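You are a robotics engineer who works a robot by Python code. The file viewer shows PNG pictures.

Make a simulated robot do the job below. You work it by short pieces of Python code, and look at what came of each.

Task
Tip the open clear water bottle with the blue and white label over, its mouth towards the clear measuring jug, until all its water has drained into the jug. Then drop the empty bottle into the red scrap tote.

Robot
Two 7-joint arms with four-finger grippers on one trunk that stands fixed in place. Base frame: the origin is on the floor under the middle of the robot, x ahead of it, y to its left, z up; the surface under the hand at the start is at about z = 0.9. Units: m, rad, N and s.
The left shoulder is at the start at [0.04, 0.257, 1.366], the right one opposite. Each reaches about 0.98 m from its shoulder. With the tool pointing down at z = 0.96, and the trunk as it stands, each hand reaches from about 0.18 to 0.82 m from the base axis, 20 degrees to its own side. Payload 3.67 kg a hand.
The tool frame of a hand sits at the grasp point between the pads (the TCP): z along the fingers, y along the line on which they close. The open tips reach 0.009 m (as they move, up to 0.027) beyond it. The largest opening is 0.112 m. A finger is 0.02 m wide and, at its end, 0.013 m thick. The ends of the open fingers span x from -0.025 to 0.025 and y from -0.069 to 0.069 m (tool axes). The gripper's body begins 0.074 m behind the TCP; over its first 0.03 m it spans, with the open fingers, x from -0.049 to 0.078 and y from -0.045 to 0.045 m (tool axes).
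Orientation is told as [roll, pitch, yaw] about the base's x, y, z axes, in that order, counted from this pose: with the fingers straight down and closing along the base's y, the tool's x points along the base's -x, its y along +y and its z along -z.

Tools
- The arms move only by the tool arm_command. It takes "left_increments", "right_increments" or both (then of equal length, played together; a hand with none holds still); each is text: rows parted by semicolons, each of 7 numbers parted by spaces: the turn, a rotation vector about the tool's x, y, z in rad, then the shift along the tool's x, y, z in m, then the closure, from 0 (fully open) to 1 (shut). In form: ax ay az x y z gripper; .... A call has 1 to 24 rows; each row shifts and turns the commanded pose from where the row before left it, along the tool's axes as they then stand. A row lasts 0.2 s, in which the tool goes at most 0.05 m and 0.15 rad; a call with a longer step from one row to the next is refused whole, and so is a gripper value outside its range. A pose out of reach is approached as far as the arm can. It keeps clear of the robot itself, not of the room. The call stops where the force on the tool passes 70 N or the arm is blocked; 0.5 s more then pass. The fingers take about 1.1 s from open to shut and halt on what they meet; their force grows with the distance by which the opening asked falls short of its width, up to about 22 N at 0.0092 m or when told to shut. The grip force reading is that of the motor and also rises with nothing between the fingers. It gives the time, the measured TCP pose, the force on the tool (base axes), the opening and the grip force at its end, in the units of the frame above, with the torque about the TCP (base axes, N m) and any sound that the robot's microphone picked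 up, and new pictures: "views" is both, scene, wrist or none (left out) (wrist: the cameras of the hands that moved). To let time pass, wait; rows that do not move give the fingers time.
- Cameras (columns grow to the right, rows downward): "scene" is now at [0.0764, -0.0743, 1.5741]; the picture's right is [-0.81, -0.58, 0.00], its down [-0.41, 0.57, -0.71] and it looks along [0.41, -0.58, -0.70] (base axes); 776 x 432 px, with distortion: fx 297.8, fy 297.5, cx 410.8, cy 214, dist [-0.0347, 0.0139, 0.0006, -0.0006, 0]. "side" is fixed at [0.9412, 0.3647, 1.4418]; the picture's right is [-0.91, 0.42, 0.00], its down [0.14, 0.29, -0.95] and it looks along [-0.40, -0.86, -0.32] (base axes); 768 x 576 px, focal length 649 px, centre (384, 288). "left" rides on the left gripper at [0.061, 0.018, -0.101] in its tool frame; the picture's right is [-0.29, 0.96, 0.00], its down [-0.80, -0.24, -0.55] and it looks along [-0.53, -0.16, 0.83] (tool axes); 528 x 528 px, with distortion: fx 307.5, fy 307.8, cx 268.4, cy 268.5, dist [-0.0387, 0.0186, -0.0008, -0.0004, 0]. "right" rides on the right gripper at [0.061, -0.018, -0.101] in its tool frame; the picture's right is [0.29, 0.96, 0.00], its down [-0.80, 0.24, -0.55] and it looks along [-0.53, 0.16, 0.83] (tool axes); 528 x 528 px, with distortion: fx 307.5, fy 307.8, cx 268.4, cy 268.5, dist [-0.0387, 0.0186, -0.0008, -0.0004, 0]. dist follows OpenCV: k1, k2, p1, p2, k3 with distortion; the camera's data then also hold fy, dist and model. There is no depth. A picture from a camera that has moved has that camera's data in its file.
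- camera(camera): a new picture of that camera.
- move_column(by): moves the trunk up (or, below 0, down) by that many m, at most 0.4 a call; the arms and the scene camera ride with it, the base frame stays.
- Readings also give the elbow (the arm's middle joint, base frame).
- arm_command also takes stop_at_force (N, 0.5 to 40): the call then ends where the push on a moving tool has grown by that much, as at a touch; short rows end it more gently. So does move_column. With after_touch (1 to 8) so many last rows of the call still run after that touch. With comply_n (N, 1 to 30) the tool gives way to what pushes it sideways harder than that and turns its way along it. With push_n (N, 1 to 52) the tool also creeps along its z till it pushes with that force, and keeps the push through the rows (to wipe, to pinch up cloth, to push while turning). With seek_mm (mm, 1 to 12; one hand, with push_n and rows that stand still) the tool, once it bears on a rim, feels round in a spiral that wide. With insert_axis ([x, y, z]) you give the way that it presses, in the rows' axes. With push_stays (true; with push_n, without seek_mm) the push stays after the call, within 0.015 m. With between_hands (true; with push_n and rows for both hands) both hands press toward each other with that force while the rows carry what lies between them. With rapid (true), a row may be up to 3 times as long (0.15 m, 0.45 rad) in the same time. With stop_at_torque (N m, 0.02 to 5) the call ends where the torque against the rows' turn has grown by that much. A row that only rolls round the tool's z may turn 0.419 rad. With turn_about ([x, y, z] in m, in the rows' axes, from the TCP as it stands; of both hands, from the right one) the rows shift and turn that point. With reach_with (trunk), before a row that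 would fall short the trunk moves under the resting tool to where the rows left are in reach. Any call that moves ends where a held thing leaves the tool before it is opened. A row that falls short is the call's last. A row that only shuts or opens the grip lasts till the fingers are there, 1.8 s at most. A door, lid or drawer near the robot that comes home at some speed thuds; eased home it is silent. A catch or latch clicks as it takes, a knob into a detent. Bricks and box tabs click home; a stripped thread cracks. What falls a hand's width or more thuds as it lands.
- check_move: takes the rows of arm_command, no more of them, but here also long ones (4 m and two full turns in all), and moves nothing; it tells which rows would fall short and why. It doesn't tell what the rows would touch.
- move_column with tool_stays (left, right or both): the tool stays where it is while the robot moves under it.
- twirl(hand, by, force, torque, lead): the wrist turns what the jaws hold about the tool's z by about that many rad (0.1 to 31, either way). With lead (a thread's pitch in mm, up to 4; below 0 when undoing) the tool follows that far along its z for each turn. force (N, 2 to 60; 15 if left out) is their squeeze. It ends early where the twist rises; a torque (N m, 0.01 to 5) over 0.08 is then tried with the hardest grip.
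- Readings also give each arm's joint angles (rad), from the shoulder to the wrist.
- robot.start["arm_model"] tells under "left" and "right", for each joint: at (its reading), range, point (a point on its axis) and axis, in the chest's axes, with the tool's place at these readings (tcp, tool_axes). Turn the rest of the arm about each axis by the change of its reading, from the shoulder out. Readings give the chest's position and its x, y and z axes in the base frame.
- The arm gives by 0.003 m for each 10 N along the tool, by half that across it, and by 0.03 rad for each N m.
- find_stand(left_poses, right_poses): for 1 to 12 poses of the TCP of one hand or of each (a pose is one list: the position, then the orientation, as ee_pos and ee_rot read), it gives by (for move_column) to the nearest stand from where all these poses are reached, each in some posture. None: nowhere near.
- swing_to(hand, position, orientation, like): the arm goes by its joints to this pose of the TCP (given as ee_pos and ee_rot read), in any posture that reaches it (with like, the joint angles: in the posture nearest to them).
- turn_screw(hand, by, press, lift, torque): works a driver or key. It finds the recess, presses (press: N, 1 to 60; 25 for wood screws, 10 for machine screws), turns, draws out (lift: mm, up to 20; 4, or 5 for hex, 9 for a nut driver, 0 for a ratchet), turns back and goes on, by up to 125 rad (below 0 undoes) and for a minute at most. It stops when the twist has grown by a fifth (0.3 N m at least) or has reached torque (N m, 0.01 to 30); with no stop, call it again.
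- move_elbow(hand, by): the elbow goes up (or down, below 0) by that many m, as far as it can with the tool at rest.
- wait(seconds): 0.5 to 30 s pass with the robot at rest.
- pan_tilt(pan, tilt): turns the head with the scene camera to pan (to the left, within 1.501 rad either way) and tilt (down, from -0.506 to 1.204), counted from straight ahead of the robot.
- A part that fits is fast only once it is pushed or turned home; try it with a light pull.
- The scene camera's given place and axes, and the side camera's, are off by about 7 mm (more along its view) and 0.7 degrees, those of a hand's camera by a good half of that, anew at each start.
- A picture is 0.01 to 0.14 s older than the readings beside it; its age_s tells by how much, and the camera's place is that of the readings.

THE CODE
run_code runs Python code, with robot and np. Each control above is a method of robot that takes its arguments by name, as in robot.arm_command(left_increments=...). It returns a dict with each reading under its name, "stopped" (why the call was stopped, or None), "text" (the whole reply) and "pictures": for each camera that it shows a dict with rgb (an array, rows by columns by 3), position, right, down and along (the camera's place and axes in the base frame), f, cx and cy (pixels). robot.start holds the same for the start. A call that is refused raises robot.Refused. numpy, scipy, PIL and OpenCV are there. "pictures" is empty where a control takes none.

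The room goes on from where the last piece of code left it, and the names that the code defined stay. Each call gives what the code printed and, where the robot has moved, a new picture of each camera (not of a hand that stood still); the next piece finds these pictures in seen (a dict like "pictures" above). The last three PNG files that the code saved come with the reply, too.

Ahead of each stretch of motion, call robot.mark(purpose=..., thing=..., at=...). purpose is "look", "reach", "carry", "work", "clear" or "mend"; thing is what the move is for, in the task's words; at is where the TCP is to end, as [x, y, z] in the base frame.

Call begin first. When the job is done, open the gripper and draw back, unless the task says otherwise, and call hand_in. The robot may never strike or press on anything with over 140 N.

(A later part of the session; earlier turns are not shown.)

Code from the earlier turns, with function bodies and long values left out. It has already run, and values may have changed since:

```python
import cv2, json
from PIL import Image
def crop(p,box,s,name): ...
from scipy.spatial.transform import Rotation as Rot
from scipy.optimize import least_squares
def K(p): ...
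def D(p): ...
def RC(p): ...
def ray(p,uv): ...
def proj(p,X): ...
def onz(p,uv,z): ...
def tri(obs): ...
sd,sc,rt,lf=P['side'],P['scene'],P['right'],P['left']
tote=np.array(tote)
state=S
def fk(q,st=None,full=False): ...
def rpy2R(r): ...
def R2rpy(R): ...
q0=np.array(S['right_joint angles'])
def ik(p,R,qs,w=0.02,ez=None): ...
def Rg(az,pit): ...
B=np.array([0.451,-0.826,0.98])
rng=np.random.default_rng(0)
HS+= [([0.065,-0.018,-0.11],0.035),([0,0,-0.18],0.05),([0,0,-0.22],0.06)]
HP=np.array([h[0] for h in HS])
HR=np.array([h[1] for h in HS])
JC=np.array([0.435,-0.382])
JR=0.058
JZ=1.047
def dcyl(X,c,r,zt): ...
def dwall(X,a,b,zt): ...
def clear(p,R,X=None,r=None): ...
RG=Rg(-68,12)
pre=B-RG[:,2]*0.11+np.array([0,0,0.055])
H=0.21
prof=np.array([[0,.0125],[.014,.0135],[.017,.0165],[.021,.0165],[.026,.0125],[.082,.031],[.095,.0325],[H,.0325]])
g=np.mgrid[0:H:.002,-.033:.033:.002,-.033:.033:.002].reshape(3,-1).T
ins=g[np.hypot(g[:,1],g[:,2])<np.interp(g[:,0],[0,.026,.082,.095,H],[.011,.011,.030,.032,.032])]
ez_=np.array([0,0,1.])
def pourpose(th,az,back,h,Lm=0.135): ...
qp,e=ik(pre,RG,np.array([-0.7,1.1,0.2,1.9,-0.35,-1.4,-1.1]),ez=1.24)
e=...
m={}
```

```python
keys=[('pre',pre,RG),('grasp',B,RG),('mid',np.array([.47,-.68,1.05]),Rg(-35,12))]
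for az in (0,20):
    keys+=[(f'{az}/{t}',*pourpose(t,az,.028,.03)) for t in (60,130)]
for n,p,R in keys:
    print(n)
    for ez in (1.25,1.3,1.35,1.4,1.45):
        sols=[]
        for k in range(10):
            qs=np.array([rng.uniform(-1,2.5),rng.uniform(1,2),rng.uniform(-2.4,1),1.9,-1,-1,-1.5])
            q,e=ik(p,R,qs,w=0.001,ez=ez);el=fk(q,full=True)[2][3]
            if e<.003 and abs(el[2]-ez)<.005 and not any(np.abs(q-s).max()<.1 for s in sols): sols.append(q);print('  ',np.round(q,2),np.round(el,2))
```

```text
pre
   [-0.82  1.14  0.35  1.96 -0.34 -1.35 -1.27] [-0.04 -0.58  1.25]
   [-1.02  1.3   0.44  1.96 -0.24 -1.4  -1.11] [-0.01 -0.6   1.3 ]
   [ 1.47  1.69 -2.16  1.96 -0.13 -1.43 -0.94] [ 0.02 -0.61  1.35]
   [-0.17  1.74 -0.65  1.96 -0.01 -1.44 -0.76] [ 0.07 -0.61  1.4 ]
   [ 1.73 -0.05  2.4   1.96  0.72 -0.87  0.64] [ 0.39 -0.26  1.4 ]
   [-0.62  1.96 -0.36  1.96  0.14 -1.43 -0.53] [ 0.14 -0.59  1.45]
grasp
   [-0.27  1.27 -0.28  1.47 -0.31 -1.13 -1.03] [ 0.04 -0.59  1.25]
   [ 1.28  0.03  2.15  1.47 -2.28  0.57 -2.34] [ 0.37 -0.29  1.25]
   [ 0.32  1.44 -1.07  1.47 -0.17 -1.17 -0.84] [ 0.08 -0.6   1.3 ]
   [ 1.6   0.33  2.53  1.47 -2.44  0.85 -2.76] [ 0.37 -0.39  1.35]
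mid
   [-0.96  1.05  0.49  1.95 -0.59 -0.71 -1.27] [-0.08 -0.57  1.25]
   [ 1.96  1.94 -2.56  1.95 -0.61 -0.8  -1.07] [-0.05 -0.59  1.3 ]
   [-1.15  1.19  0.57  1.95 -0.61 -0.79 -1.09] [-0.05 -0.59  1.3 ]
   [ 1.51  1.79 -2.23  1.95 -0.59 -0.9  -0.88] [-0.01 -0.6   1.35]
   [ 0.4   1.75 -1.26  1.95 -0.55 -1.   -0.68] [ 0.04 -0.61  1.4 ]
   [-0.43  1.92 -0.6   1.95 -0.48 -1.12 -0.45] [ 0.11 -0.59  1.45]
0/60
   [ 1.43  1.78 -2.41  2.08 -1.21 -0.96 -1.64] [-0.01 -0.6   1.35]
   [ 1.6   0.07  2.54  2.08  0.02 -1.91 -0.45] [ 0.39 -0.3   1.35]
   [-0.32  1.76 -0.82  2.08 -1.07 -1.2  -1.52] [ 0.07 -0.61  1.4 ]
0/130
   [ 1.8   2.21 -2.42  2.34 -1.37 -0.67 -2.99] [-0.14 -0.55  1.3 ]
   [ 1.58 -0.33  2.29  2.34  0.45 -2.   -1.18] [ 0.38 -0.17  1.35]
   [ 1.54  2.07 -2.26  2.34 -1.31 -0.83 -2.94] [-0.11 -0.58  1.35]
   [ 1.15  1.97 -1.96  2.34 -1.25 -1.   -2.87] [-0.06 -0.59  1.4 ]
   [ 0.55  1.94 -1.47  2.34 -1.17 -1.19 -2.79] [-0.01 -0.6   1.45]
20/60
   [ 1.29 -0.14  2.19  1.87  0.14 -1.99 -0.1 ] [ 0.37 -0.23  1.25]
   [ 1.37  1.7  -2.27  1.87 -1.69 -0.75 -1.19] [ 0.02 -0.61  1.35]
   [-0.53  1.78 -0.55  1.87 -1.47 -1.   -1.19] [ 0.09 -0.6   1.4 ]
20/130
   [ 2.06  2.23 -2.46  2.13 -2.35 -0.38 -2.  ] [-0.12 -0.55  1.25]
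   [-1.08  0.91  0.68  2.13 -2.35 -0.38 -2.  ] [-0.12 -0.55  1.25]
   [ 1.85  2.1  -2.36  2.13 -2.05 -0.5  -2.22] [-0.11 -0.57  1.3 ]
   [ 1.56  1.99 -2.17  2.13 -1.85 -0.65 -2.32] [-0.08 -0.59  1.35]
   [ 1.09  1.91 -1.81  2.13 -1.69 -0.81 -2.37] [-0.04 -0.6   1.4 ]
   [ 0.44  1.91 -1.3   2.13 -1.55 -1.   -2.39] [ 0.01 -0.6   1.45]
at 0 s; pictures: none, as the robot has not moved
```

```python
def swingclear(qp):
    m={}
    for s in np.linspace(0,1,31):
        p,R=fk(q0+(qp-q0)*s)
        for k,v in clear(p,R).items(): m[k]=min(m.get(k,9),v)
    return m
pre=B-RG[:,2]*0.12+np.array([0,0,0.04])
qp,e=ik(pre,RG,np.array([0.6,1.7,-1.35,1.96,-0.1,-1.43,-0.88]));print(pre,qp,e,fk(qp,full=True)[2][3])
m=swingclear(qp);print(m)
assert min(m.values())>0.04 and e<0.003
robot.mark(purpose="reach",thing="open clear water bottle",at=B.tolist())
state=robot.swing_to(hand="right",position=pre.tolist(),orientation=R2rpy(RG).tolist(),like=qp.tolist())
print(state['text'],R2rpy(RG))
```

```text
[ 0.407  -0.7172  1.0449] [ 0.5885  1.6435 -1.3641  1.957  -0.0957 -1.4649 -0.8427] 1.922062111032278e-05 [ 0.0485 -0.6093  1.3652]
{'wall': 0.123, 'table': 0.108, 'bottle': 0.052, 'jug': 0.064, 'hdl': 0.062, 'oil': 0.105, 'tote': 0.091}
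clock: 7.6
left_ee_pos: [0.4271, -0.0571, 1.3368]
left_ee_rot: [0.004, 0.002, 0.001]
left_wrist_force: [0.5, 0.0, 0.3]
left_torque: [-0.02, 0.04, 0.0]
left_grip_width: 0.1121
left_grip_force: 0.1
left_joint angles: [1.78, 0.291, -1.309, 1.765, -1.306, 1.84, -1.607]
left_elbow: [0.3729, 0.3283, 1.4456]
right_ee_pos: [0.407, -0.7165, 1.046]
right_ee_rot: [0.004, 1.361, 1.959]
right_wrist_force: [-0.5, -0.5, 0.4]
right_torque: [0.0, 0.0, -0.01]
right_grip_width: 0.1123
right_grip_force: 0.1
right_joint angles: [0.511, 1.662, -1.292, 1.979, -0.091, -1.477, -0.833]
right_elbow: [0.0483, -0.6104, 1.3712]
trunk travel left (down, up): [-0.486, 0.028]
chest position: [0.0053, -0.0029, 1.3648]
chest axes: [[1.0, 0.0, -0.0036], [0.0, 1.0, 0.0024], [0.0036, -0.0024, 1.0]]
head pan, tilt: [-0.948, 0.778] [0.     1.3614 1.9548]
at 8 s; pictures: scene, right, side
```

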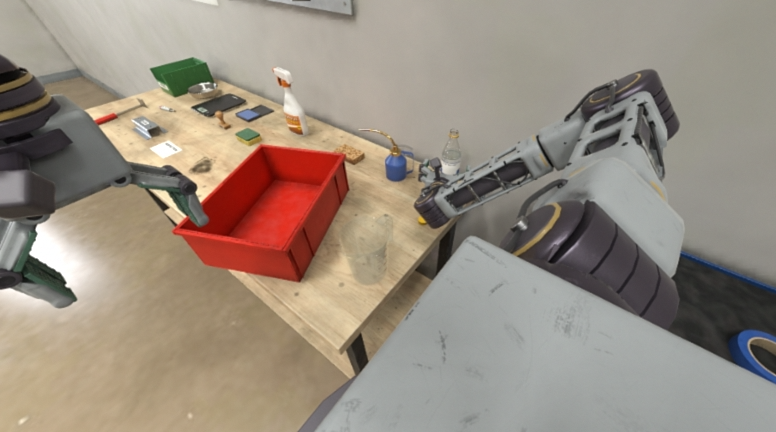

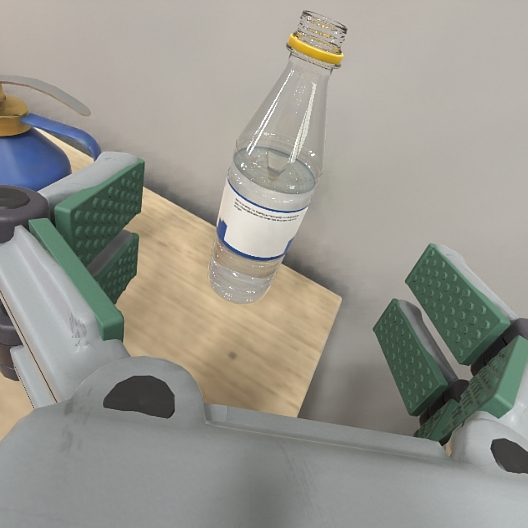

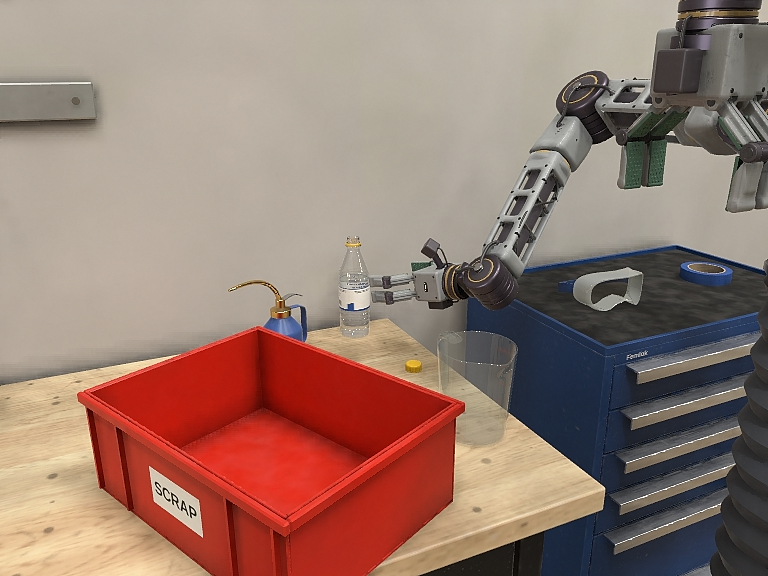

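```python
r1=seen['right'];P1=dict(seen)
print(r1['position'])
print('ring',tri([(sd,(353.0,243.8)),(sc,(453.3,135.0)),(r1,(316.5,47))]))
print('mouth',tri([(sd,(353.0,237)),(sc,(453.6,130.3)),(r1,(325,21))]))
print('base',tri([(sd,(355,331.5)),(sc,(448.2,184)),(r1,(240,279))]))
print('corner',tri([(sd,(388.3,318.3)),(sc,(479.8,187.6)),(r1,(342,297))]))
def circ(c,r,u=(0,0,1),n=60):
    u=np.array(u,float);a=np.cross(u,[1,0.1,0]);a/=np.linalg.norm(a);b=np.cross(u,a);t=np.linspace(0,2*np.pi,n)[:,None]
    return np.array(c)+r*(np.cos(t)*a+np.sin(t)*b)
def overlay(p,curves,box,s,name):
    im=Image.fromarray(p['rgb']).crop(box);im=np.array(im.resize((int(im.width*s),int(im.height*s)),Image.BICUBIC))
    for c in curves:
        for uv in (proj(p,c)+.5-box[:2])*s: cv2.circle(im,(int(uv[0]),int(uv[1])),1,(255,0,0),-1)
    Image.fromarray(im).save(name)
overlay(r1,[circ([.451,-.826,z],r) for z,r in((.905,.03),(.96,.0325),(1.005,.0325),(1.1,.0155),(1.115,.0125))],(170,0,390,320),3.5,'a.png')
```

```text
[ 0.3921 -0.6295  1.1267]
ring (array([ 0.4507, -0.8284,  1.1001]), [array([1.2, 1.7]), array([ 0.9, -1.1]), array([-5.4, -3.1])])
mouth (array([ 0.4512, -0.8294,  1.1138]), [array([0.7, 2. ]), array([ 1.1, -0.5]), array([-4.2, -7.8])])
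base (array([ 0.4487, -0.8263,  0.9061]), [array([1.8, 1.8]), array([ 0.6, -0.8]), array([-2.8, -2.7])])
corner (array([ 0.3489, -0.8735,  0.9057]), [array([1. , 0.7]), array([ 0.3, -0.7]), array([-1.8, -0.3])])
at 8 s; pictures: a.png
```

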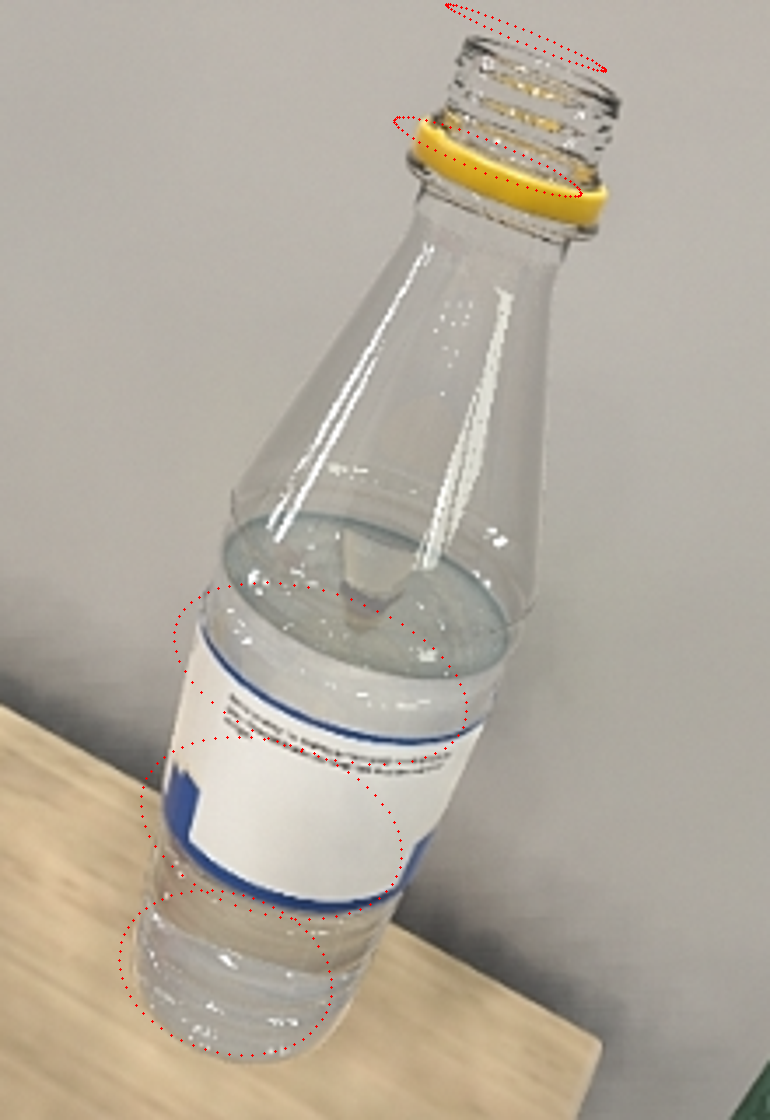

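```python
def pose(st): return np.array(st['right_ee_pos']),rpy2R(st['right_ee_rot'])
p1,R1=pose(state)
tips=[([.025,-.056,.009],(144,160)),([.025,.056,.009],(431,243)),([-.025,-.056,.009],(137,275)),([-.025,.056,.009],(373,329))]
for t,uv in tips: print(proj(r1,p1+R1@t),uv)
cams=dict(sd=(sd,0),sc=(sc,1),rt=(rt,2),lf=(lf,3),r1=(r1,2))
obs=dict(cap=dict(sd=(413,363.4),sc=(422.4,219.2),rt=(159.3,135.3)),
 far=dict(sd=(388,318),sc=(479.4,187.2),r1=(342,297.5)),
 near=dict(sd=(604.8,487.5),sc=(339.5,350),rt=(436.5,172.5),lf=(177,87)),
 ring=dict(sd=(352.9,243.8),sc=(453.3,135.0),r1=(315.5,47)),
 mouth=dict(sd=(352.8,237),sc=(453.6,130.3),r1=(324.7,20.5)),
 A=dict(sd=(465,403),sc=(285,251),rt=(376,311)),B=dict(sd=(258.2,326),sc=(345,154),rt=(128,338)),C=dict(sd=(77.5,393.2),sc=(261,145),lf=(164,429)),D=dict(sd=(289,522),sc=(173,232),lf=(296,354)),
 oil=dict(sd=(228.4,290.2),sc=(358.2,129.4)),plate=dict(sd=(95,119),sc=(352,15)),
 knot=dict(sd=(485.5,460.3),sc=(341,284.2),rt=(340.9,214.6),lf=(108,182)))
def adj(p,e):
    q=dict(p);R=RC(p);q['position']=p['position']+R.T@e[:3];R2=Rot.from_rotvec(e[3:]).as_matrix()@R
    q['right'],q['down'],q['along']=R2;return q
names=list(obs);X0=np.array([tri([(cams[c][0],uv) for c,uv in obs[n].items()])[0] for n in names])
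sig=np.array([[.004,.004,.006,.007,.007,.007]]*2+[[.0025,.0025,.0035,.004,.004,.004]]*2)
def res(x):
    E=x[:24].reshape(4,6);X=x[24:].reshape(-1,3);C={k:adj(p,E[i]) for k,(p,i) in cams.items()}
    r=[(E/sig).ravel()]
    for n,Xi in zip(names,X):
        for c,uv in obs[n].items(): r.append((proj(C[c],Xi)[0]-uv)/0.8)
    e=[proj(C['r1'],p1+R1@t)[0]-uv for t,uv in tips];r.append(np.ravel(e)/5)
    return np.concatenate(r)
s=least_squares(res,np.r_[np.zeros(24),X0.ravel()],loss='soft_l1',x_scale=.01)
E=s.x[:24].reshape(4,6);print(E)
for n,X in zip(names,s.x[24:].reshape(-1,3)):print(n,X)
print(np.round(s.fun[24:],1))
zt=s.x[24:].reshape(-1,3)[:,2]
rta=adj(rt,E[2]);sda=adj(sd,E[0]);sca=adj(sc,E[1])
spts=[(310,115),(405,116),(500,128),(620,170),(683,240),(290,325),(200,295),(130,235)]
for z in (1.04,1.044,1.048,1.052):
    J=np.array([onz(rta,(230+u/6-.42,145+v/6-.42),z) for u,v in [(240,510),(247,572),(315,658),(400,709),(520,724),(620,217),(700,255),(258,400),(330,280)]]+[onz(sda,(420+u/7-.43,315+v/7-.43),z) for u,v in spts])
    f=least_squares(lambda c:np.linalg.norm(J[:,:2]-c[:2],axis=1)-c[2],[.43,-.38,.05]);print(z,f.x,f.fun.std())
```

```text
[[133.5995 148.7381]] (144, 160)
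[[419.3711 232.4085]] (431, 243)
[[126.9943 265.5165]] (137, 275)
[[363.6406 320.5147]] (373, 329)
[[ 0.001   0.0013 -0.0001  0.0022 -0.0002 -0.0033]
 [-0.0005  0.0009 -0.0031 -0.0007 -0.0018  0.0025]
 [-0.0038 -0.0029 -0.0014  0.0021  0.0013 -0.0002]
 [-0.001   0.0005  0.0054  0.0005 -0.0009  0.0018]]
cap [ 0.4199 -0.6191  0.913 ]
far [ 0.3505 -0.8766  0.9028]
near [ 0.351  -0.1858  0.8976]
ring [ 0.4521 -0.8264  1.1011]
mouth [ 0.4523 -0.8277  1.1131]
A [ 0.544  -0.244   1.0447]
B [ 0.7117 -0.6035  1.0455]
C [ 0.9815 -0.4819  1.0441]
D [ 0.8103 -0.1201  1.0462]
oil [ 0.7367 -0.6976  1.0819]
plate [ 0.9021 -0.8922  1.359 ]
knot [ 0.4638 -0.3079  0.9017]
[-0.   0.1  0.2 -0.3  0.1  0.  -0.5 -0.2  0.  -0.1  0.1  0.3  0.2  0.8 -1.2 -0.3  0.7 -0.5 -3.6  0.6  0.3 -0.5 -0.1 -1.1 -0.1  0.2 -0.1  0.7  0.2
  0.2  0.1 -0.1  0.1 -0.   0.3  0.7 -0.3  0.5  0.3  0.3  0.   0.2 -0.3  0.4  0.1  0.1  0.3 -0.4  0.3  0.  -0.1 -0.  -0.3  0.4 -0.3  0.1 -0.  -0.
  0.   0.1 -0.  -0.1  0.   0.2 -0.3 -0.9  0.2  0.1 -0.4 -0.  38.6 -0.7  0.5 -0.4 -0.7 -0.8  0.1 -0.7 -0.4 -0.8]
1.04 [ 0.4331 -0.3891  0.0599] 0.005150465272686624
1.044 [ 0.4356 -0.3855  0.0593] 0.0014787849598629239
1.048 [ 0.438  -0.3817  0.0591] 0.002579299832464156
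1.052 [ 0.4403 -0.3778  0.0592] 0.00637118418333625
at 8 s; pictures: none, as the robot has not moved
```

```python
B=np.array([0.452,-0.827,0.98]);JC=np.array([0.436,-0.384]);JZ=1.046;JR=0.059
def rows(poses,g,start=None):
    p,R=start or pose(state);out=[]
    gs=g if hasattr(g,'__len__') else [g]*len(poses)
    for (pn,Rn),gi in zip(poses,gs):
        out.append(' '.join(f'{v:.5f}' for v in [*Rot.from_matrix(R.T@Rn).as_rotvec(),*(R.T@(pn-p)),gi]));p,R=pn,Rn
    return '; '.join(out)
def lerp(a,b,s): return a[0]+(b[0]-a[0])*s,a[1]@Rot.from_rotvec(Rot.from_matrix(a[1].T@b[1]).as_rotvec()*s).as_matrix()
def ease(n): t=np.arange(1,n+1)/n; return t*t*(3-2*t)
def show(st): print(st['stopped'],st['clock'],{k[6:]:np.array(st[k]) for k in st if k.startswith('right_')})
def go(poses,g,**kw):
    global state
    state=robot.arm_command(right_increments=rows(poses,g),**kw);show(state);return state
a=pose(state);path=[lerp(a,(B,RG),s) for s in ease(7)]
print(robot.check_move(right_increments=rows(path,0))['text'])
key=[(B,RG),(B+[0,0.03,0.06],RG),(np.array([.47,-.7,1.06]),Rg(-40,12)),(np.array([.49,-.62,1.06]),Rg(-10,12)),pourpose(20,20,.14,.13)]+[pourpose(t,20,.028,.03) for t in(60,75,90,110,130)]
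print(robot.check_move(right_increments=rows(key,0))['text'])
robot.mark(purpose="reach",thing="open clear water bottle",at=B.tolist())
go(path,0)
```

```text
every row is in reach
every row is in reach
None 9.3 {'ee_pos': array([ 0.4535, -0.8269,  0.9783]), 'ee_rot': array([0.003, 1.362, 1.955]), 'wrist_force': array([-0.1,  0.7,  0.6]), 'torque': array([-0.02,  0.01, -0.02]), 'grip_width': array(0.1123), 'grip_force': array(0.), 'joint angles': array([ 0.499,  1.459, -1.267,  1.492, -0.15 , -1.183, -0.817]), 'elbow': array([ 0.0819, -0.6036,  1.3066])}
at 9 s; pictures: scene, right, side
```

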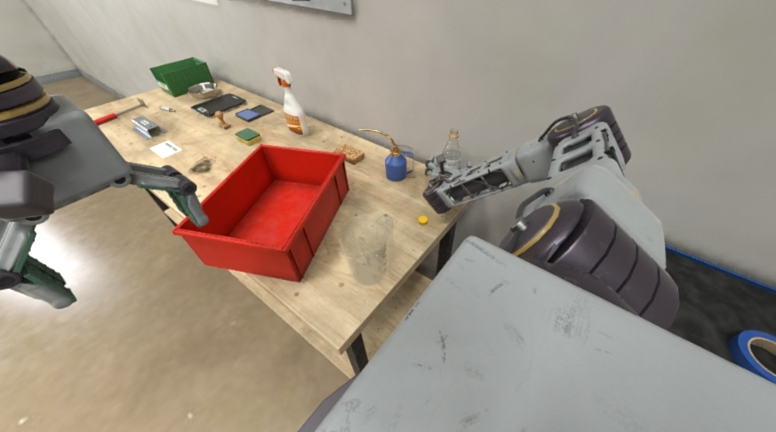

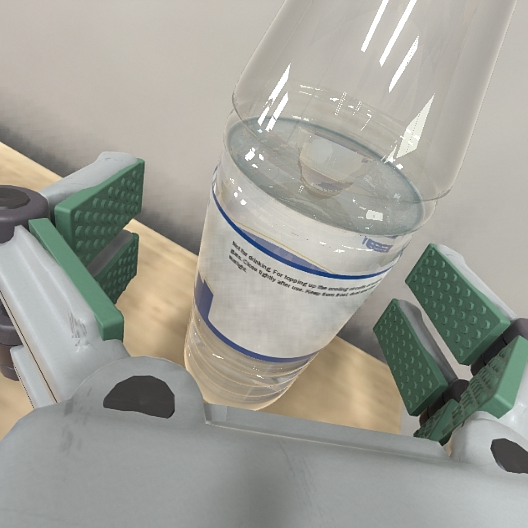

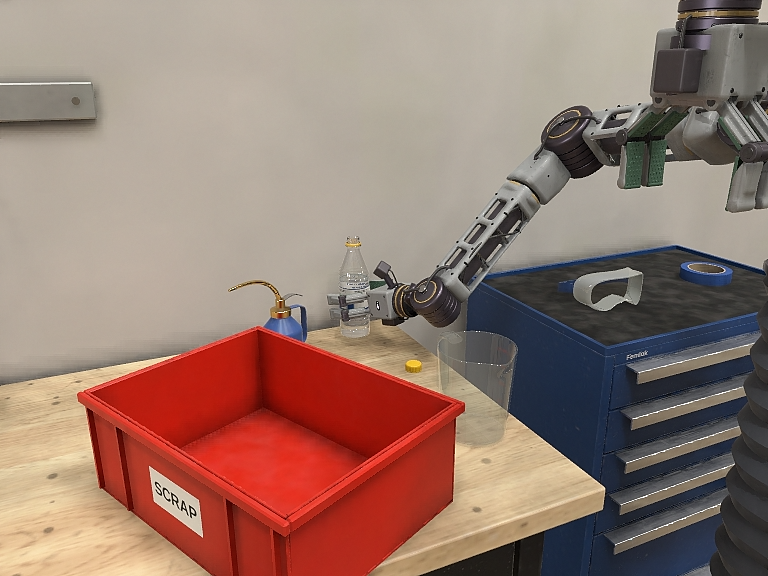

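```python
r2=adj(seen['right'],E[2]);p2,R2=pose(state)
overlay(r2,[circ([p2[0],p2[1],z],r) for z,r in((.96,.0325),(1.007,.0325),(1.035,.0325))]+[np.array([p2+R2@t for t,_ in tips])],(0,0,528,528),2,'a.png')
crop(seen['right'],(200,210,400,330),5,'b.png')
```

```text
at 9 s; pictures: a.png, b.png
```

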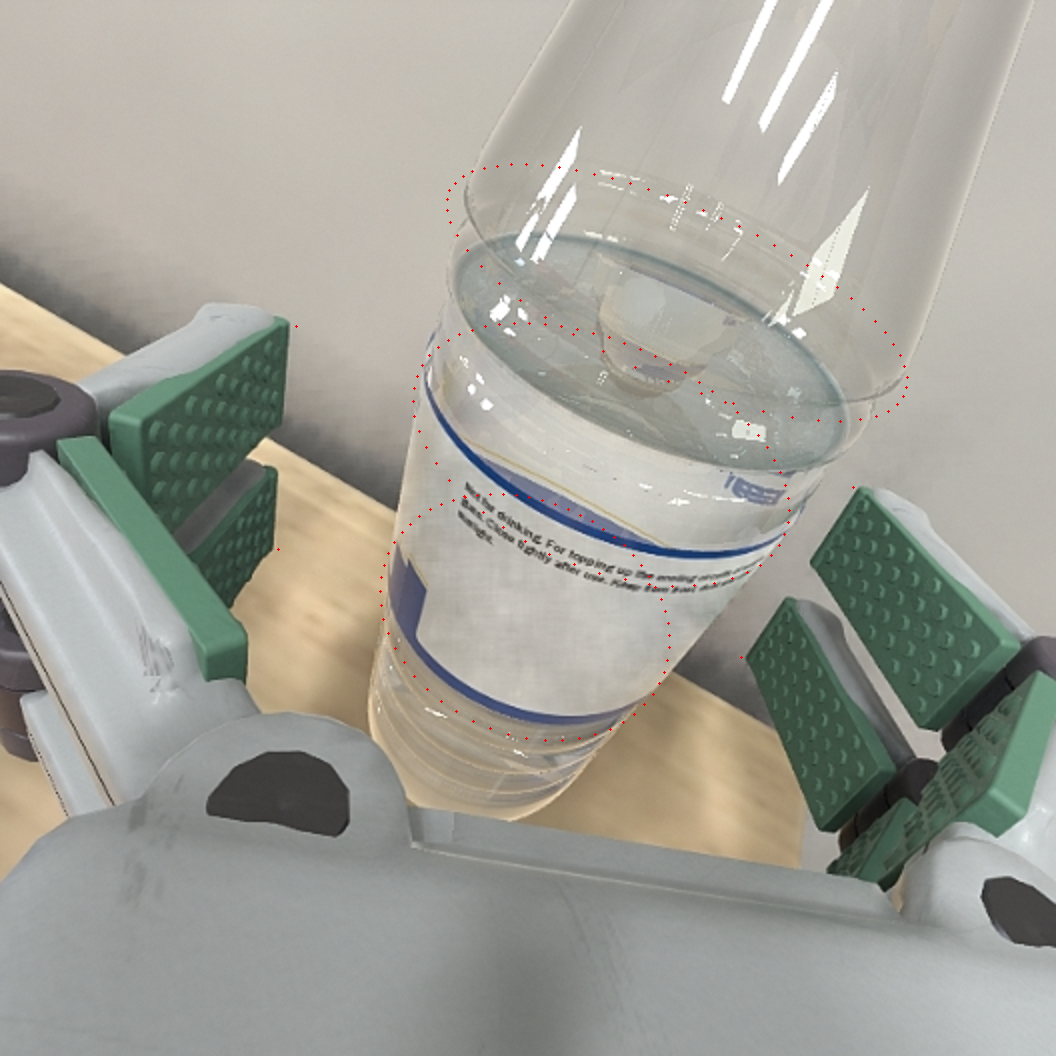

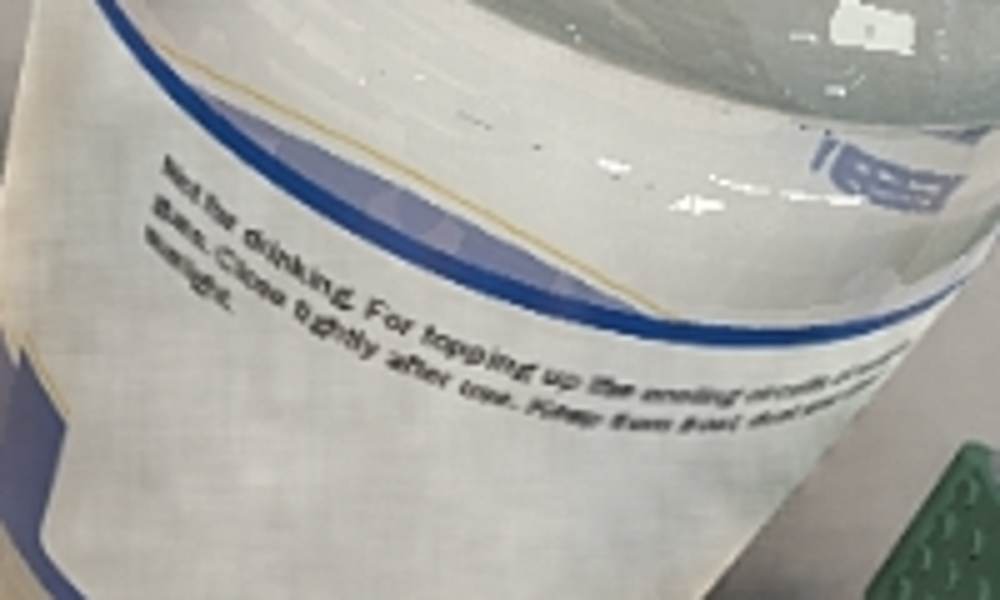

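```python
robot.mark(purpose="reach",thing="open clear water bottle",at=B.tolist())
go([pose(state)],0.485)
```

```text
None 10.5 {'ee_pos': array([ 0.4532, -0.8272,  0.9782]), 'ee_rot': array([0.009, 1.357, 1.964]), 'wrist_force': array([ 0.1, -1. ,  0.8]), 'mean force': array([ 0.23, -0.37,  0.04]), 'torque': array([ 0.03,  0.  , -0.02]), 'grip_width': array(0.0615), 'grip_force': array(9.1), 'joint angles': array([ 0.499,  1.461, -1.267,  1.496, -0.148, -1.182, -0.82 ]), 'elbow': array([ 0.0816, -0.6025,  1.3109])}
at 10 s; pictures: scene, right, side
```

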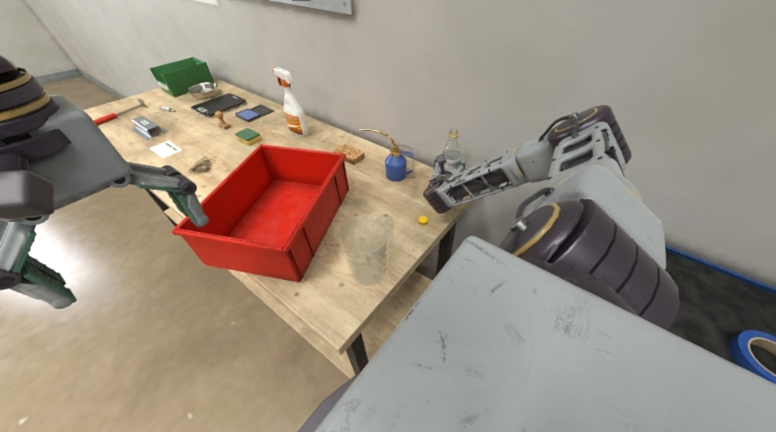

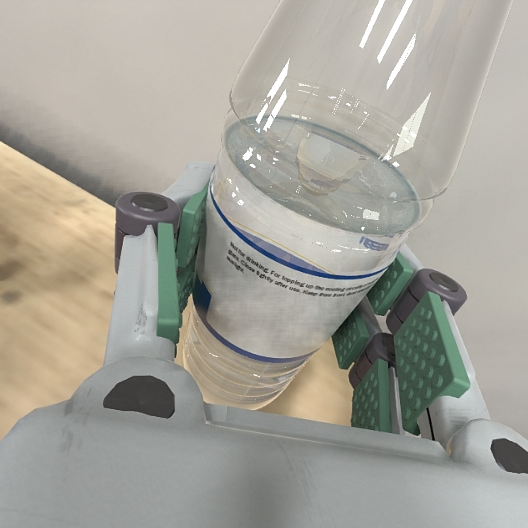

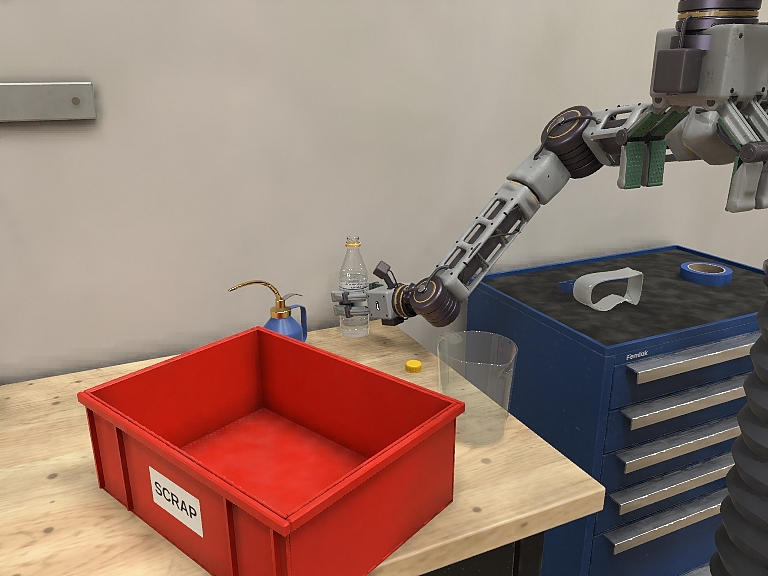

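```python
pg,Rgr=pose(state);ub=Rgr.T@ez_;Lm=1.113-pg[2];print(ub,Lm)
ss=np.linspace(0,.212,54);an=np.linspace(0,2*np.pi,24,endpoint=False)
e1=np.cross(ub,[0,1,0]);e1/=np.linalg.norm(e1);e2=np.cross(ub,e1)
BP=np.array([ub*(Lm-s)+np.interp(s,*prof.T)*(np.cos(a)*e1+np.sin(a)*e2) for s in ss for a in an])
HP[:16,1]*=0.68
def sm(t): t=np.clip(t,0,1);return t*t*(3-2*t)
AZ=22;G=0.52
def tiltR(th,az):
    d=np.array([-np.sin(np.radians(az)),np.cos(np.radians(az)),0]);return Rot.from_rotvec(np.cross(ez_,d)*np.radians(th)).as_matrix()@Rg(az,12)
pe,Re=pourpose(56,AZ,.045,.06)
def bez(c,s):
    c=np.array(c,float)
    while len(c)>1:c=c[:-1]*(1-s)+c[1:]*s
    return c[0]
N=23;carry=[]
for t in np.arange(1,N+1)/N:
    carry.append((bez([pg,pg+[0,0.01,0.11],[.51,-.68,1.07],pe],sm(t)),tiltR(56*sm((t-.5)/.5),-68+(AZ+68)*sm((t-.1)/.8))))
def report(path):
    pr=pose(state)
    for p,R in path:
        c=clear(p,R);b=clear(p,R,p+BP@R.T,0);c.pop('bottle');b.pop('bottle')
        print(p,round(np.linalg.norm(p-pr[0]),3),round(Rot.from_matrix(pr[1].T@R).magnitude(),3),'hand',min(c.items(),key=lambda x:x[1]),'bottle',sorted(b.items(),key=lambda x:x[1])[:2]);pr=p,R
report(carry)
rest=[pourpose(t,AZ,b,h) for t,b,h in((70,.032,.035),(78,.028,.025),(90,.028,.02),(105,.022,.015),(128,.012,.012))]
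report(rest)
print(robot.check_move(right_increments=rows(carry[::2]+rest,G))['text'])
```

```text
[ 0.9772  0.0019 -0.2122] 0.13480000000000003
[ 0.4532 -0.827   0.98  ] 0.002 0.005 hand ('wall', 0.02) bottle [('table', -0.002), ('wall', 0.02)]
[ 0.4533 -0.8264  0.9851] 0.005 0.0 hand ('wall', 0.021) bottle [('table', 0.003), ('wall', 0.021)]
[ 0.4536 -0.825   0.9928] 0.008 0.007 hand ('wall', 0.022) bottle [('table', 0.01), ('wall', 0.023)]
[ 0.4542 -0.8224  1.0023] 0.01 0.031 hand ('wall', 0.024) bottle [('table', 0.02), ('wall', 0.025)]
[ 0.4555 -0.8182  1.0128] 0.011 0.054 hand ('wall', 0.026) bottle [('wall', 0.029), ('table', 0.03)]
[ 0.4574 -0.8119  1.0235] 0.013 0.073 hand ('wall', 0.03) bottle [('wall', 0.035), ('table', 0.041)]
[ 0.4602 -0.8031  1.0337] 0.014 0.09 hand ('wall', 0.035) bottle [('wall', 0.044), ('table', 0.051)]
[ 0.4637 -0.7918  1.0428] 0.015 0.104 hand ('wall', 0.044) bottle [('wall', 0.056), ('table', 0.06)]
[ 0.4679 -0.7777  1.0505] 0.017 0.114 hand ('wall', 0.055) bottle [('table', 0.068), ('wall', 0.07)]
[ 0.4726 -0.7611  1.0564] 0.018 0.122 hand ('wall', 0.069) bottle [('table', 0.074), ('oil', 0.076)]
[ 0.4775 -0.7421  1.0604] 0.02 0.126 hand ('wall', 0.086) bottle [('oil', 0.077), ('table', 0.078)]
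[ 0.4825 -0.7212  1.0626] 0.022 0.128 hand ('oil', 0.096) bottle [('table', 0.08), ('oil', 0.081)]
[ 0.4871 -0.6988  1.0631] 0.023 0.133 hand ('oil', 0.092) bottle [('table', 0.08), ('oil', 0.087)]
[ 0.4912 -0.6756  1.0622] 0.024 0.142 hand ('oil', 0.096) bottle [('table', 0.077), ('oil', 0.091)]
[ 0.4945 -0.6522  1.0601] 0.024 0.151 hand ('oil', 0.107) bottle [('table', 0.073), ('oil', 0.095)]
[ 0.4969 -0.6294  1.0573] 0.023 0.155 hand ('hdl', 0.094) bottle [('table', 0.069), ('oil', 0.1)]
[ 0.4985 -0.6077  1.0541] 0.022 0.154 hand ('hdl', 0.074) bottle [('table', 0.065), ('hdl', 0.1)]
[ 0.4991 -0.5878  1.0508] 0.02 0.147 hand ('hdl', 0.057) bottle [('table', 0.063), ('hdl', 0.077)]
[ 0.4992 -0.5704  1.0476] 0.018 0.133 hand ('hdl', 0.043) bottle [('hdl', 0.057), ('table', 0.063)]
[ 0.4987 -0.5561  1.0449] 0.015 0.112 hand ('hdl', 0.031) bottle [('hdl', 0.041), ('table', 0.063)]
[ 0.4981 -0.5452  1.0427] 0.011 0.087 hand ('hdl', 0.022) bottle [('hdl', 0.029), ('jug', 0.048)]
[ 0.4976 -0.5384  1.0414] 0.007 0.058 hand ('hdl', 0.017) bottle [('hdl', 0.022), ('jug', 0.038)]
[ 0.4974 -0.536   1.0409] 0.002 0.021 hand ('hdl', 0.015) bottle [('hdl', 0.019), ('jug', 0.034)]
[ 0.4971 -0.5353  1.0466] 0.303 1.907 hand ('hdl', 0.022) bottle [('hdl', 0.012), ('jug', 0.019)]
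[ 0.4969 -0.5348  1.0552] 0.009 0.14 hand ('hdl', 0.021) bottle [('hdl', 0.011), ('jug', 0.014)]
[ 0.4971 -0.5351  1.0785] 0.023 0.209 hand ('hdl', 0.022) bottle [('jug', 0.016), ('hdl', 0.018)]
[ 0.4919 -0.5223  1.108 ] 0.033 0.262 hand ('hdl', 0.026) bottle [('jug', 0.015), ('hdl', 0.021)]
[ 0.4775 -0.4866  1.151 ] 0.058 0.401 hand ('jug', 0.027) bottle [('jug', 0.012), ('hdl', 0.03)]
every row is in reach
at 10 s; pictures: scene, side
```

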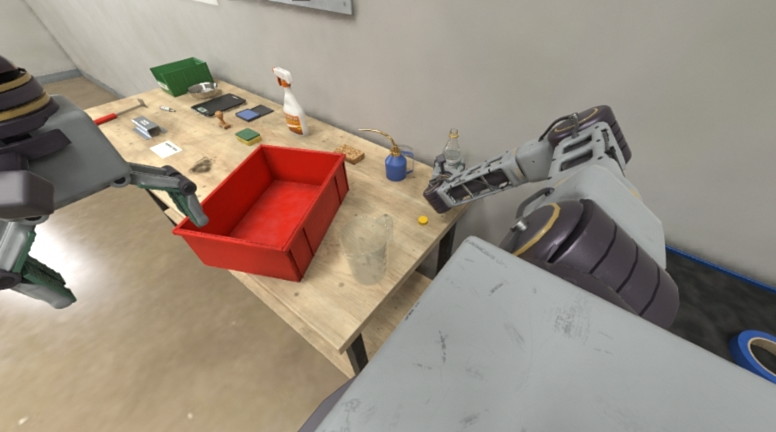

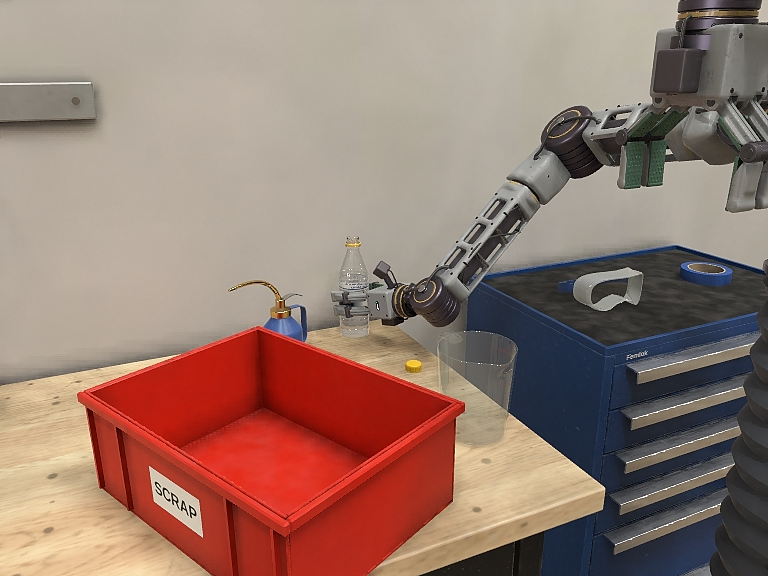

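```python
AZ=25
pe,Re=pourpose(52,AZ,.048,.08)
carry=[(bez([pg,pg+[0,0.01,0.11],[.51,-.68,1.07],pe],sm(t)),tiltR(52*sm((t-.45)/.55),-68+(AZ+68)*sm((t-.04)/.88))) for t in np.arange(1,N+1)/N]
report(carry[-10:])
path=[(pg,Rgr)]+carry
c=robot.check_move(right_increments=rows(path,G))['text'];print(c)
assert 'every row' in c
robot.mark(purpose="carry",thing="open clear water bottle, to the measuring jug",at=pe.tolist())
go(path,G);print(pe,R2rpy(Re))
```

```text
[ 0.4932 -0.6741  1.0656] 0.181 1.17 hand ('oil', 0.094) bottle [('table', 0.079), ('oil', 0.087)]
[ 0.4972 -0.6503  1.0646] 0.024 0.142 hand ('oil', 0.105) bottle [('table', 0.076), ('oil', 0.091)]
[ 0.5003 -0.627   1.0629] 0.024 0.142 hand ('hdl', 0.095) bottle [('table', 0.074), ('oil', 0.096)]
[ 0.5025 -0.6048  1.0609] 0.022 0.137 hand ('hdl', 0.075) bottle [('table', 0.072), ('hdl', 0.101)]
[ 0.504  -0.5844  1.0588] 0.021 0.127 hand ('hdl', 0.057) bottle [('table', 0.072), ('hdl', 0.08)]
[ 0.5047 -0.5665  1.0568] 0.018 0.113 hand ('hdl', 0.042) bottle [('hdl', 0.062), ('table', 0.072)]
[ 0.5049 -0.5516  1.0551] 0.015 0.093 hand ('hdl', 0.03) bottle [('hdl', 0.048), ('jug', 0.068)]
[ 0.5048 -0.5404  1.0538] 0.011 0.07 hand ('hdl', 0.021) bottle [('hdl', 0.038), ('jug', 0.055)]
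[ 0.5046 -0.5334  1.053 ] 0.007 0.045 hand ('hdl', 0.015) bottle [('hdl', 0.032), ('jug', 0.046)]
[ 0.5045 -0.5309  1.0527] 0.002 0.016 hand ('hdl', 0.013) bottle [('hdl', 0.031), ('jug', 0.044)]
every row is in reach
None 15.6 {'ee_pos': array([ 0.5041, -0.5309,  1.0522]), 'ee_rot': array([ 1.418,  0.648, -1.397]), 'wrist_force': array([ 0.2,  0.5, -3.8]), 'torque': array([0.04, 0.02, 0.01]), 'grip_width': array(0.0612), 'grip_force': array(15.5), 'joint angles': array([ 0.435,  1.737, -1.321,  1.866, -1.773, -0.764, -0.871]), 'elbow': array([ 0.0344, -0.6072,  1.395 ])}
[ 0.5045 -0.5309  1.0527] [ 1.4098  0.6463 -1.3979]
at 16 s; pictures: scene, right, side
```

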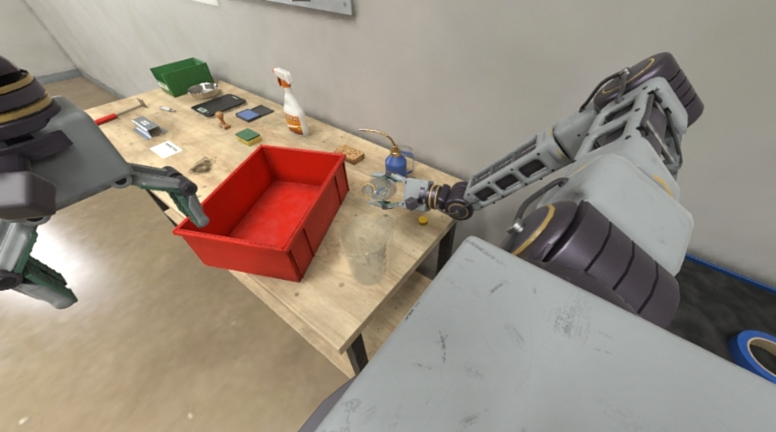

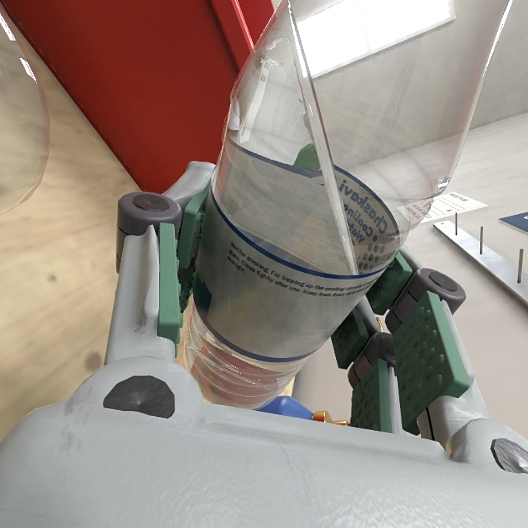

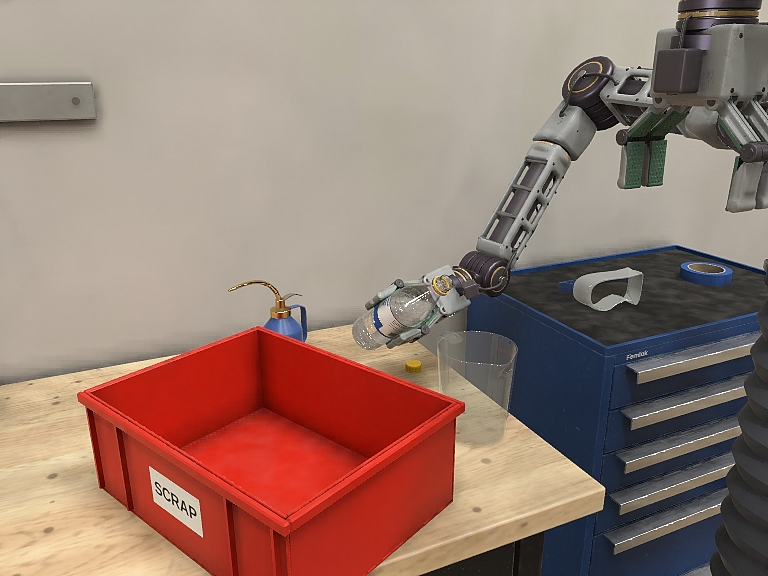

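```python
def look(ov=True):
    p,R=pose(state);u=R@ub
    cs=[circ([*JC,JZ],JR),circ(p+u*Lm,.0125,u,20),circ(p+u*(Lm-.21),.03,u,20)] if ov else []
    print('mouth',p+u*Lm,'tilt',np.degrees(np.arccos(u[2])))
    overlay(adj(seen['side'],E[0]),cs,(330,200,550,460),4,'a.png')
    overlay(adj(seen['scene'],E[1]),cs,(320,150,470,300),6,'b.png')
look()
p,R=pose(state)
rr=adj(seen['right'],E[2])
print([np.linalg.norm(onz(rr,uv,JZ)[:2]-JC) for uv in [(5,25),(30,75),(46,130),(44,175),(25,200),(2,213)]])
```

```text
mouth [ 0.4586 -0.4351  1.1354] tilt 51.89523289087387
[np.float64(0.0796329684755579), np.float64(0.08604162374944417), np.float64(0.09403001850310953), np.float64(0.1006344980203954), np.float64(0.10394230667450487), np.float64(0.10542011455340893)]
at 16 s; pictures: a.png, b.png
```

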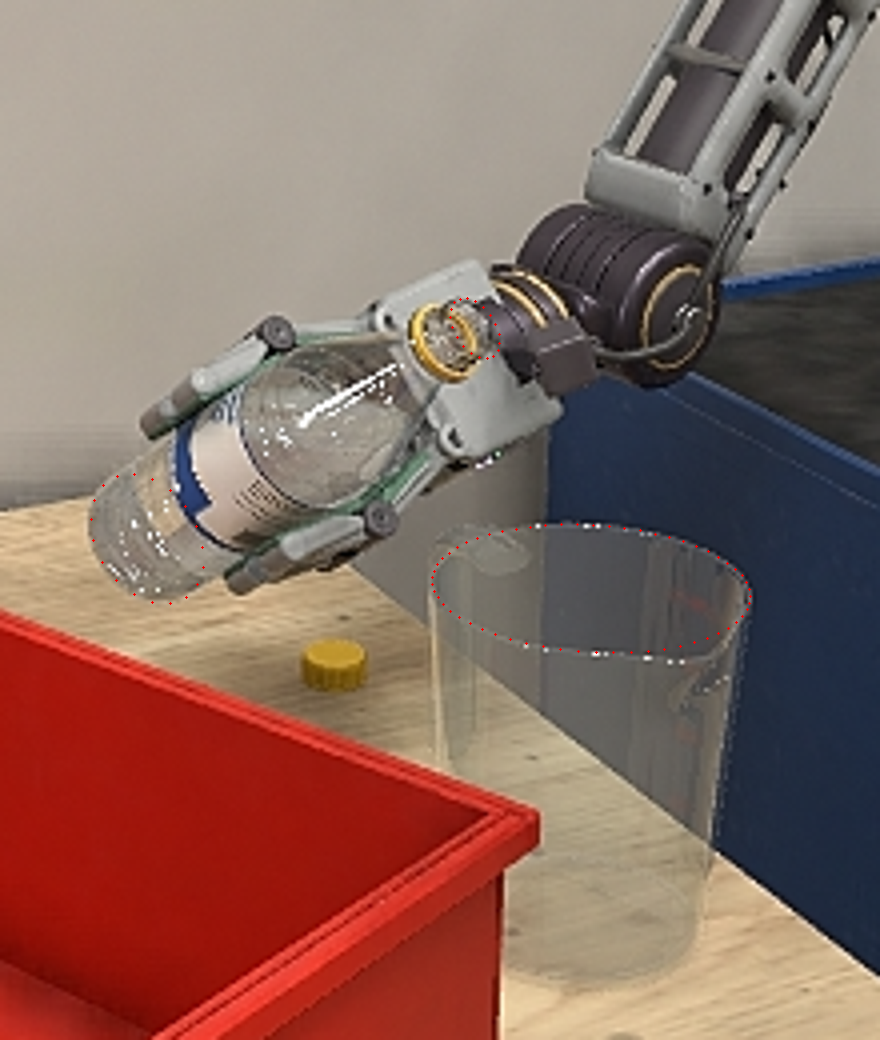

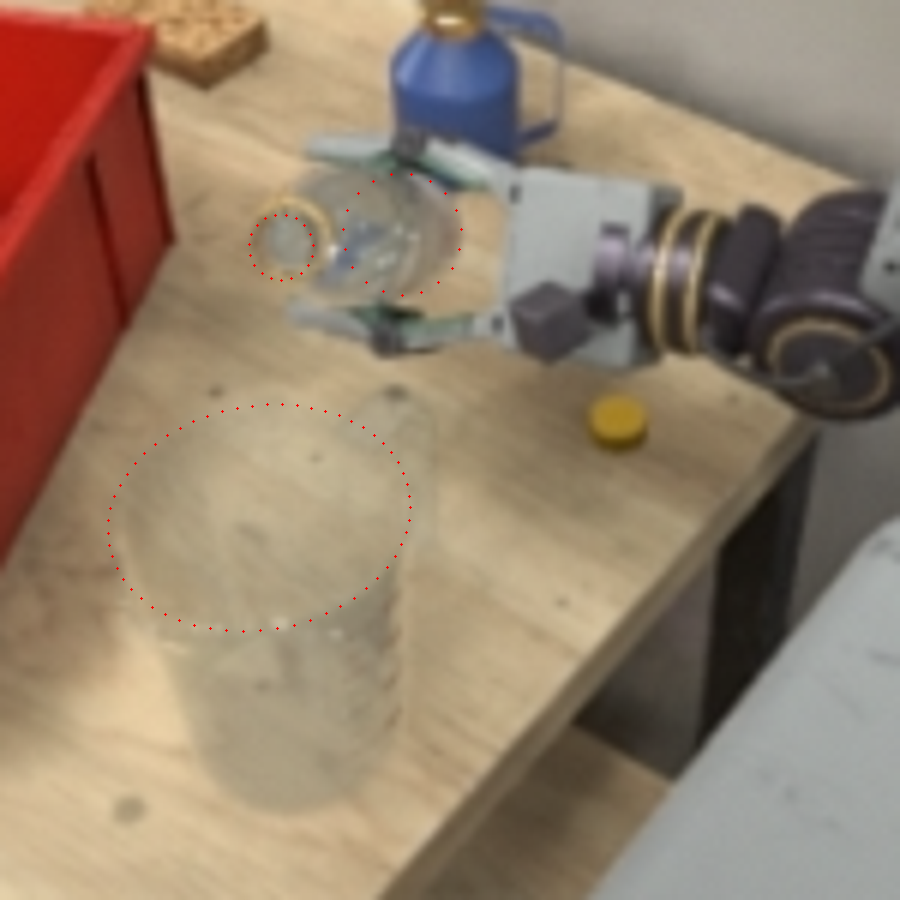

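```python
TH=[52,70,78,90,105,128];BK=[.048,.032,.028,.028,.022,.012];HH=[.08,.038,.026,.02,.016,.014]
def pp(t): return pourpose(t,AZ,np.interp(t,TH,BK),np.interp(t,TH,HH),Lm)
ths=[53.5,57,61.5,66,70,73,75,76.3]+list(np.linspace(77,85,16))
path=[pp(t) for t in ths];report(path[:9]+path[-1:])
robot.mark(purpose="work",thing="pour the bottle's water into the measuring jug",at=path[-1][0].tolist())
go(path,G,views="both")
for k in state['pictures']: print(k)
if 'side' in state['pictures']: crop(state['pictures']['side'],(330,200,550,460),4,'a.png')
crop(state['pictures']['scene'],(320,150,470,300),6,'b.png')
```

```text
[ 0.5047 -0.5312  1.0524] 0.001 0.027 hand ('hdl', 0.014) bottle [('hdl', 0.03), ('jug', 0.042)]
[ 0.5051 -0.5321  1.0514] 0.001 0.061 hand ('hdl', 0.016) bottle [('hdl', 0.027), ('jug', 0.039)]
[ 0.5053 -0.5326  1.0505] 0.001 0.079 hand ('hdl', 0.019) bottle [('hdl', 0.024), ('jug', 0.034)]
[ 0.5052 -0.5324  1.0499] 0.001 0.079 hand ('hdl', 0.021) bottle [('hdl', 0.021), ('jug', 0.028)]
[ 0.5049 -0.5317  1.0496] 0.001 0.07 hand ('hdl', 0.019) bottle [('hdl', 0.017), ('jug', 0.021)]
[ 0.5049 -0.5318  1.052 ] 0.002 0.052 hand ('hdl', 0.018) bottle [('hdl', 0.016), ('jug', 0.019)]
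[ 0.5049 -0.5317  1.0537] 0.002 0.035 hand ('hdl', 0.017) bottle [('hdl', 0.016), ('jug', 0.018)]
[ 0.5048 -0.5315  1.0548] 0.001 0.023 hand ('hdl', 0.017) bottle [('hdl', 0.015), ('jug', 0.017)]
[ 0.5047 -0.5314  1.0554] 0.001 0.012 hand ('hdl', 0.017) bottle [('hdl', 0.015), ('jug', 0.016)]
[ 0.505  -0.5321  1.0692] 0.014 0.14 hand ('hdl', 0.017) bottle [('jug', 0.017), ('hdl', 0.018)]
None 20.5 {'ee_pos': array([ 0.5047, -0.5317,  1.0707]), 'ee_rot': array([ 1.549,  0.085, -1.343]), 'wrist_force': array([-0.2, -0.8, -3.5]), 'torque': array([0.03, 0.  , 0.02]), 'grip_width': array(0.0612), 'grip_force': array(16.2), 'joint angles': array([ 0.442,  1.728, -1.337,  1.88 , -1.703, -0.871, -1.506]), 'elbow': array([ 0.0366, -0.6098,  1.3916])}
scene
right
at 21 s; pictures: scene, right, side, b.png
```

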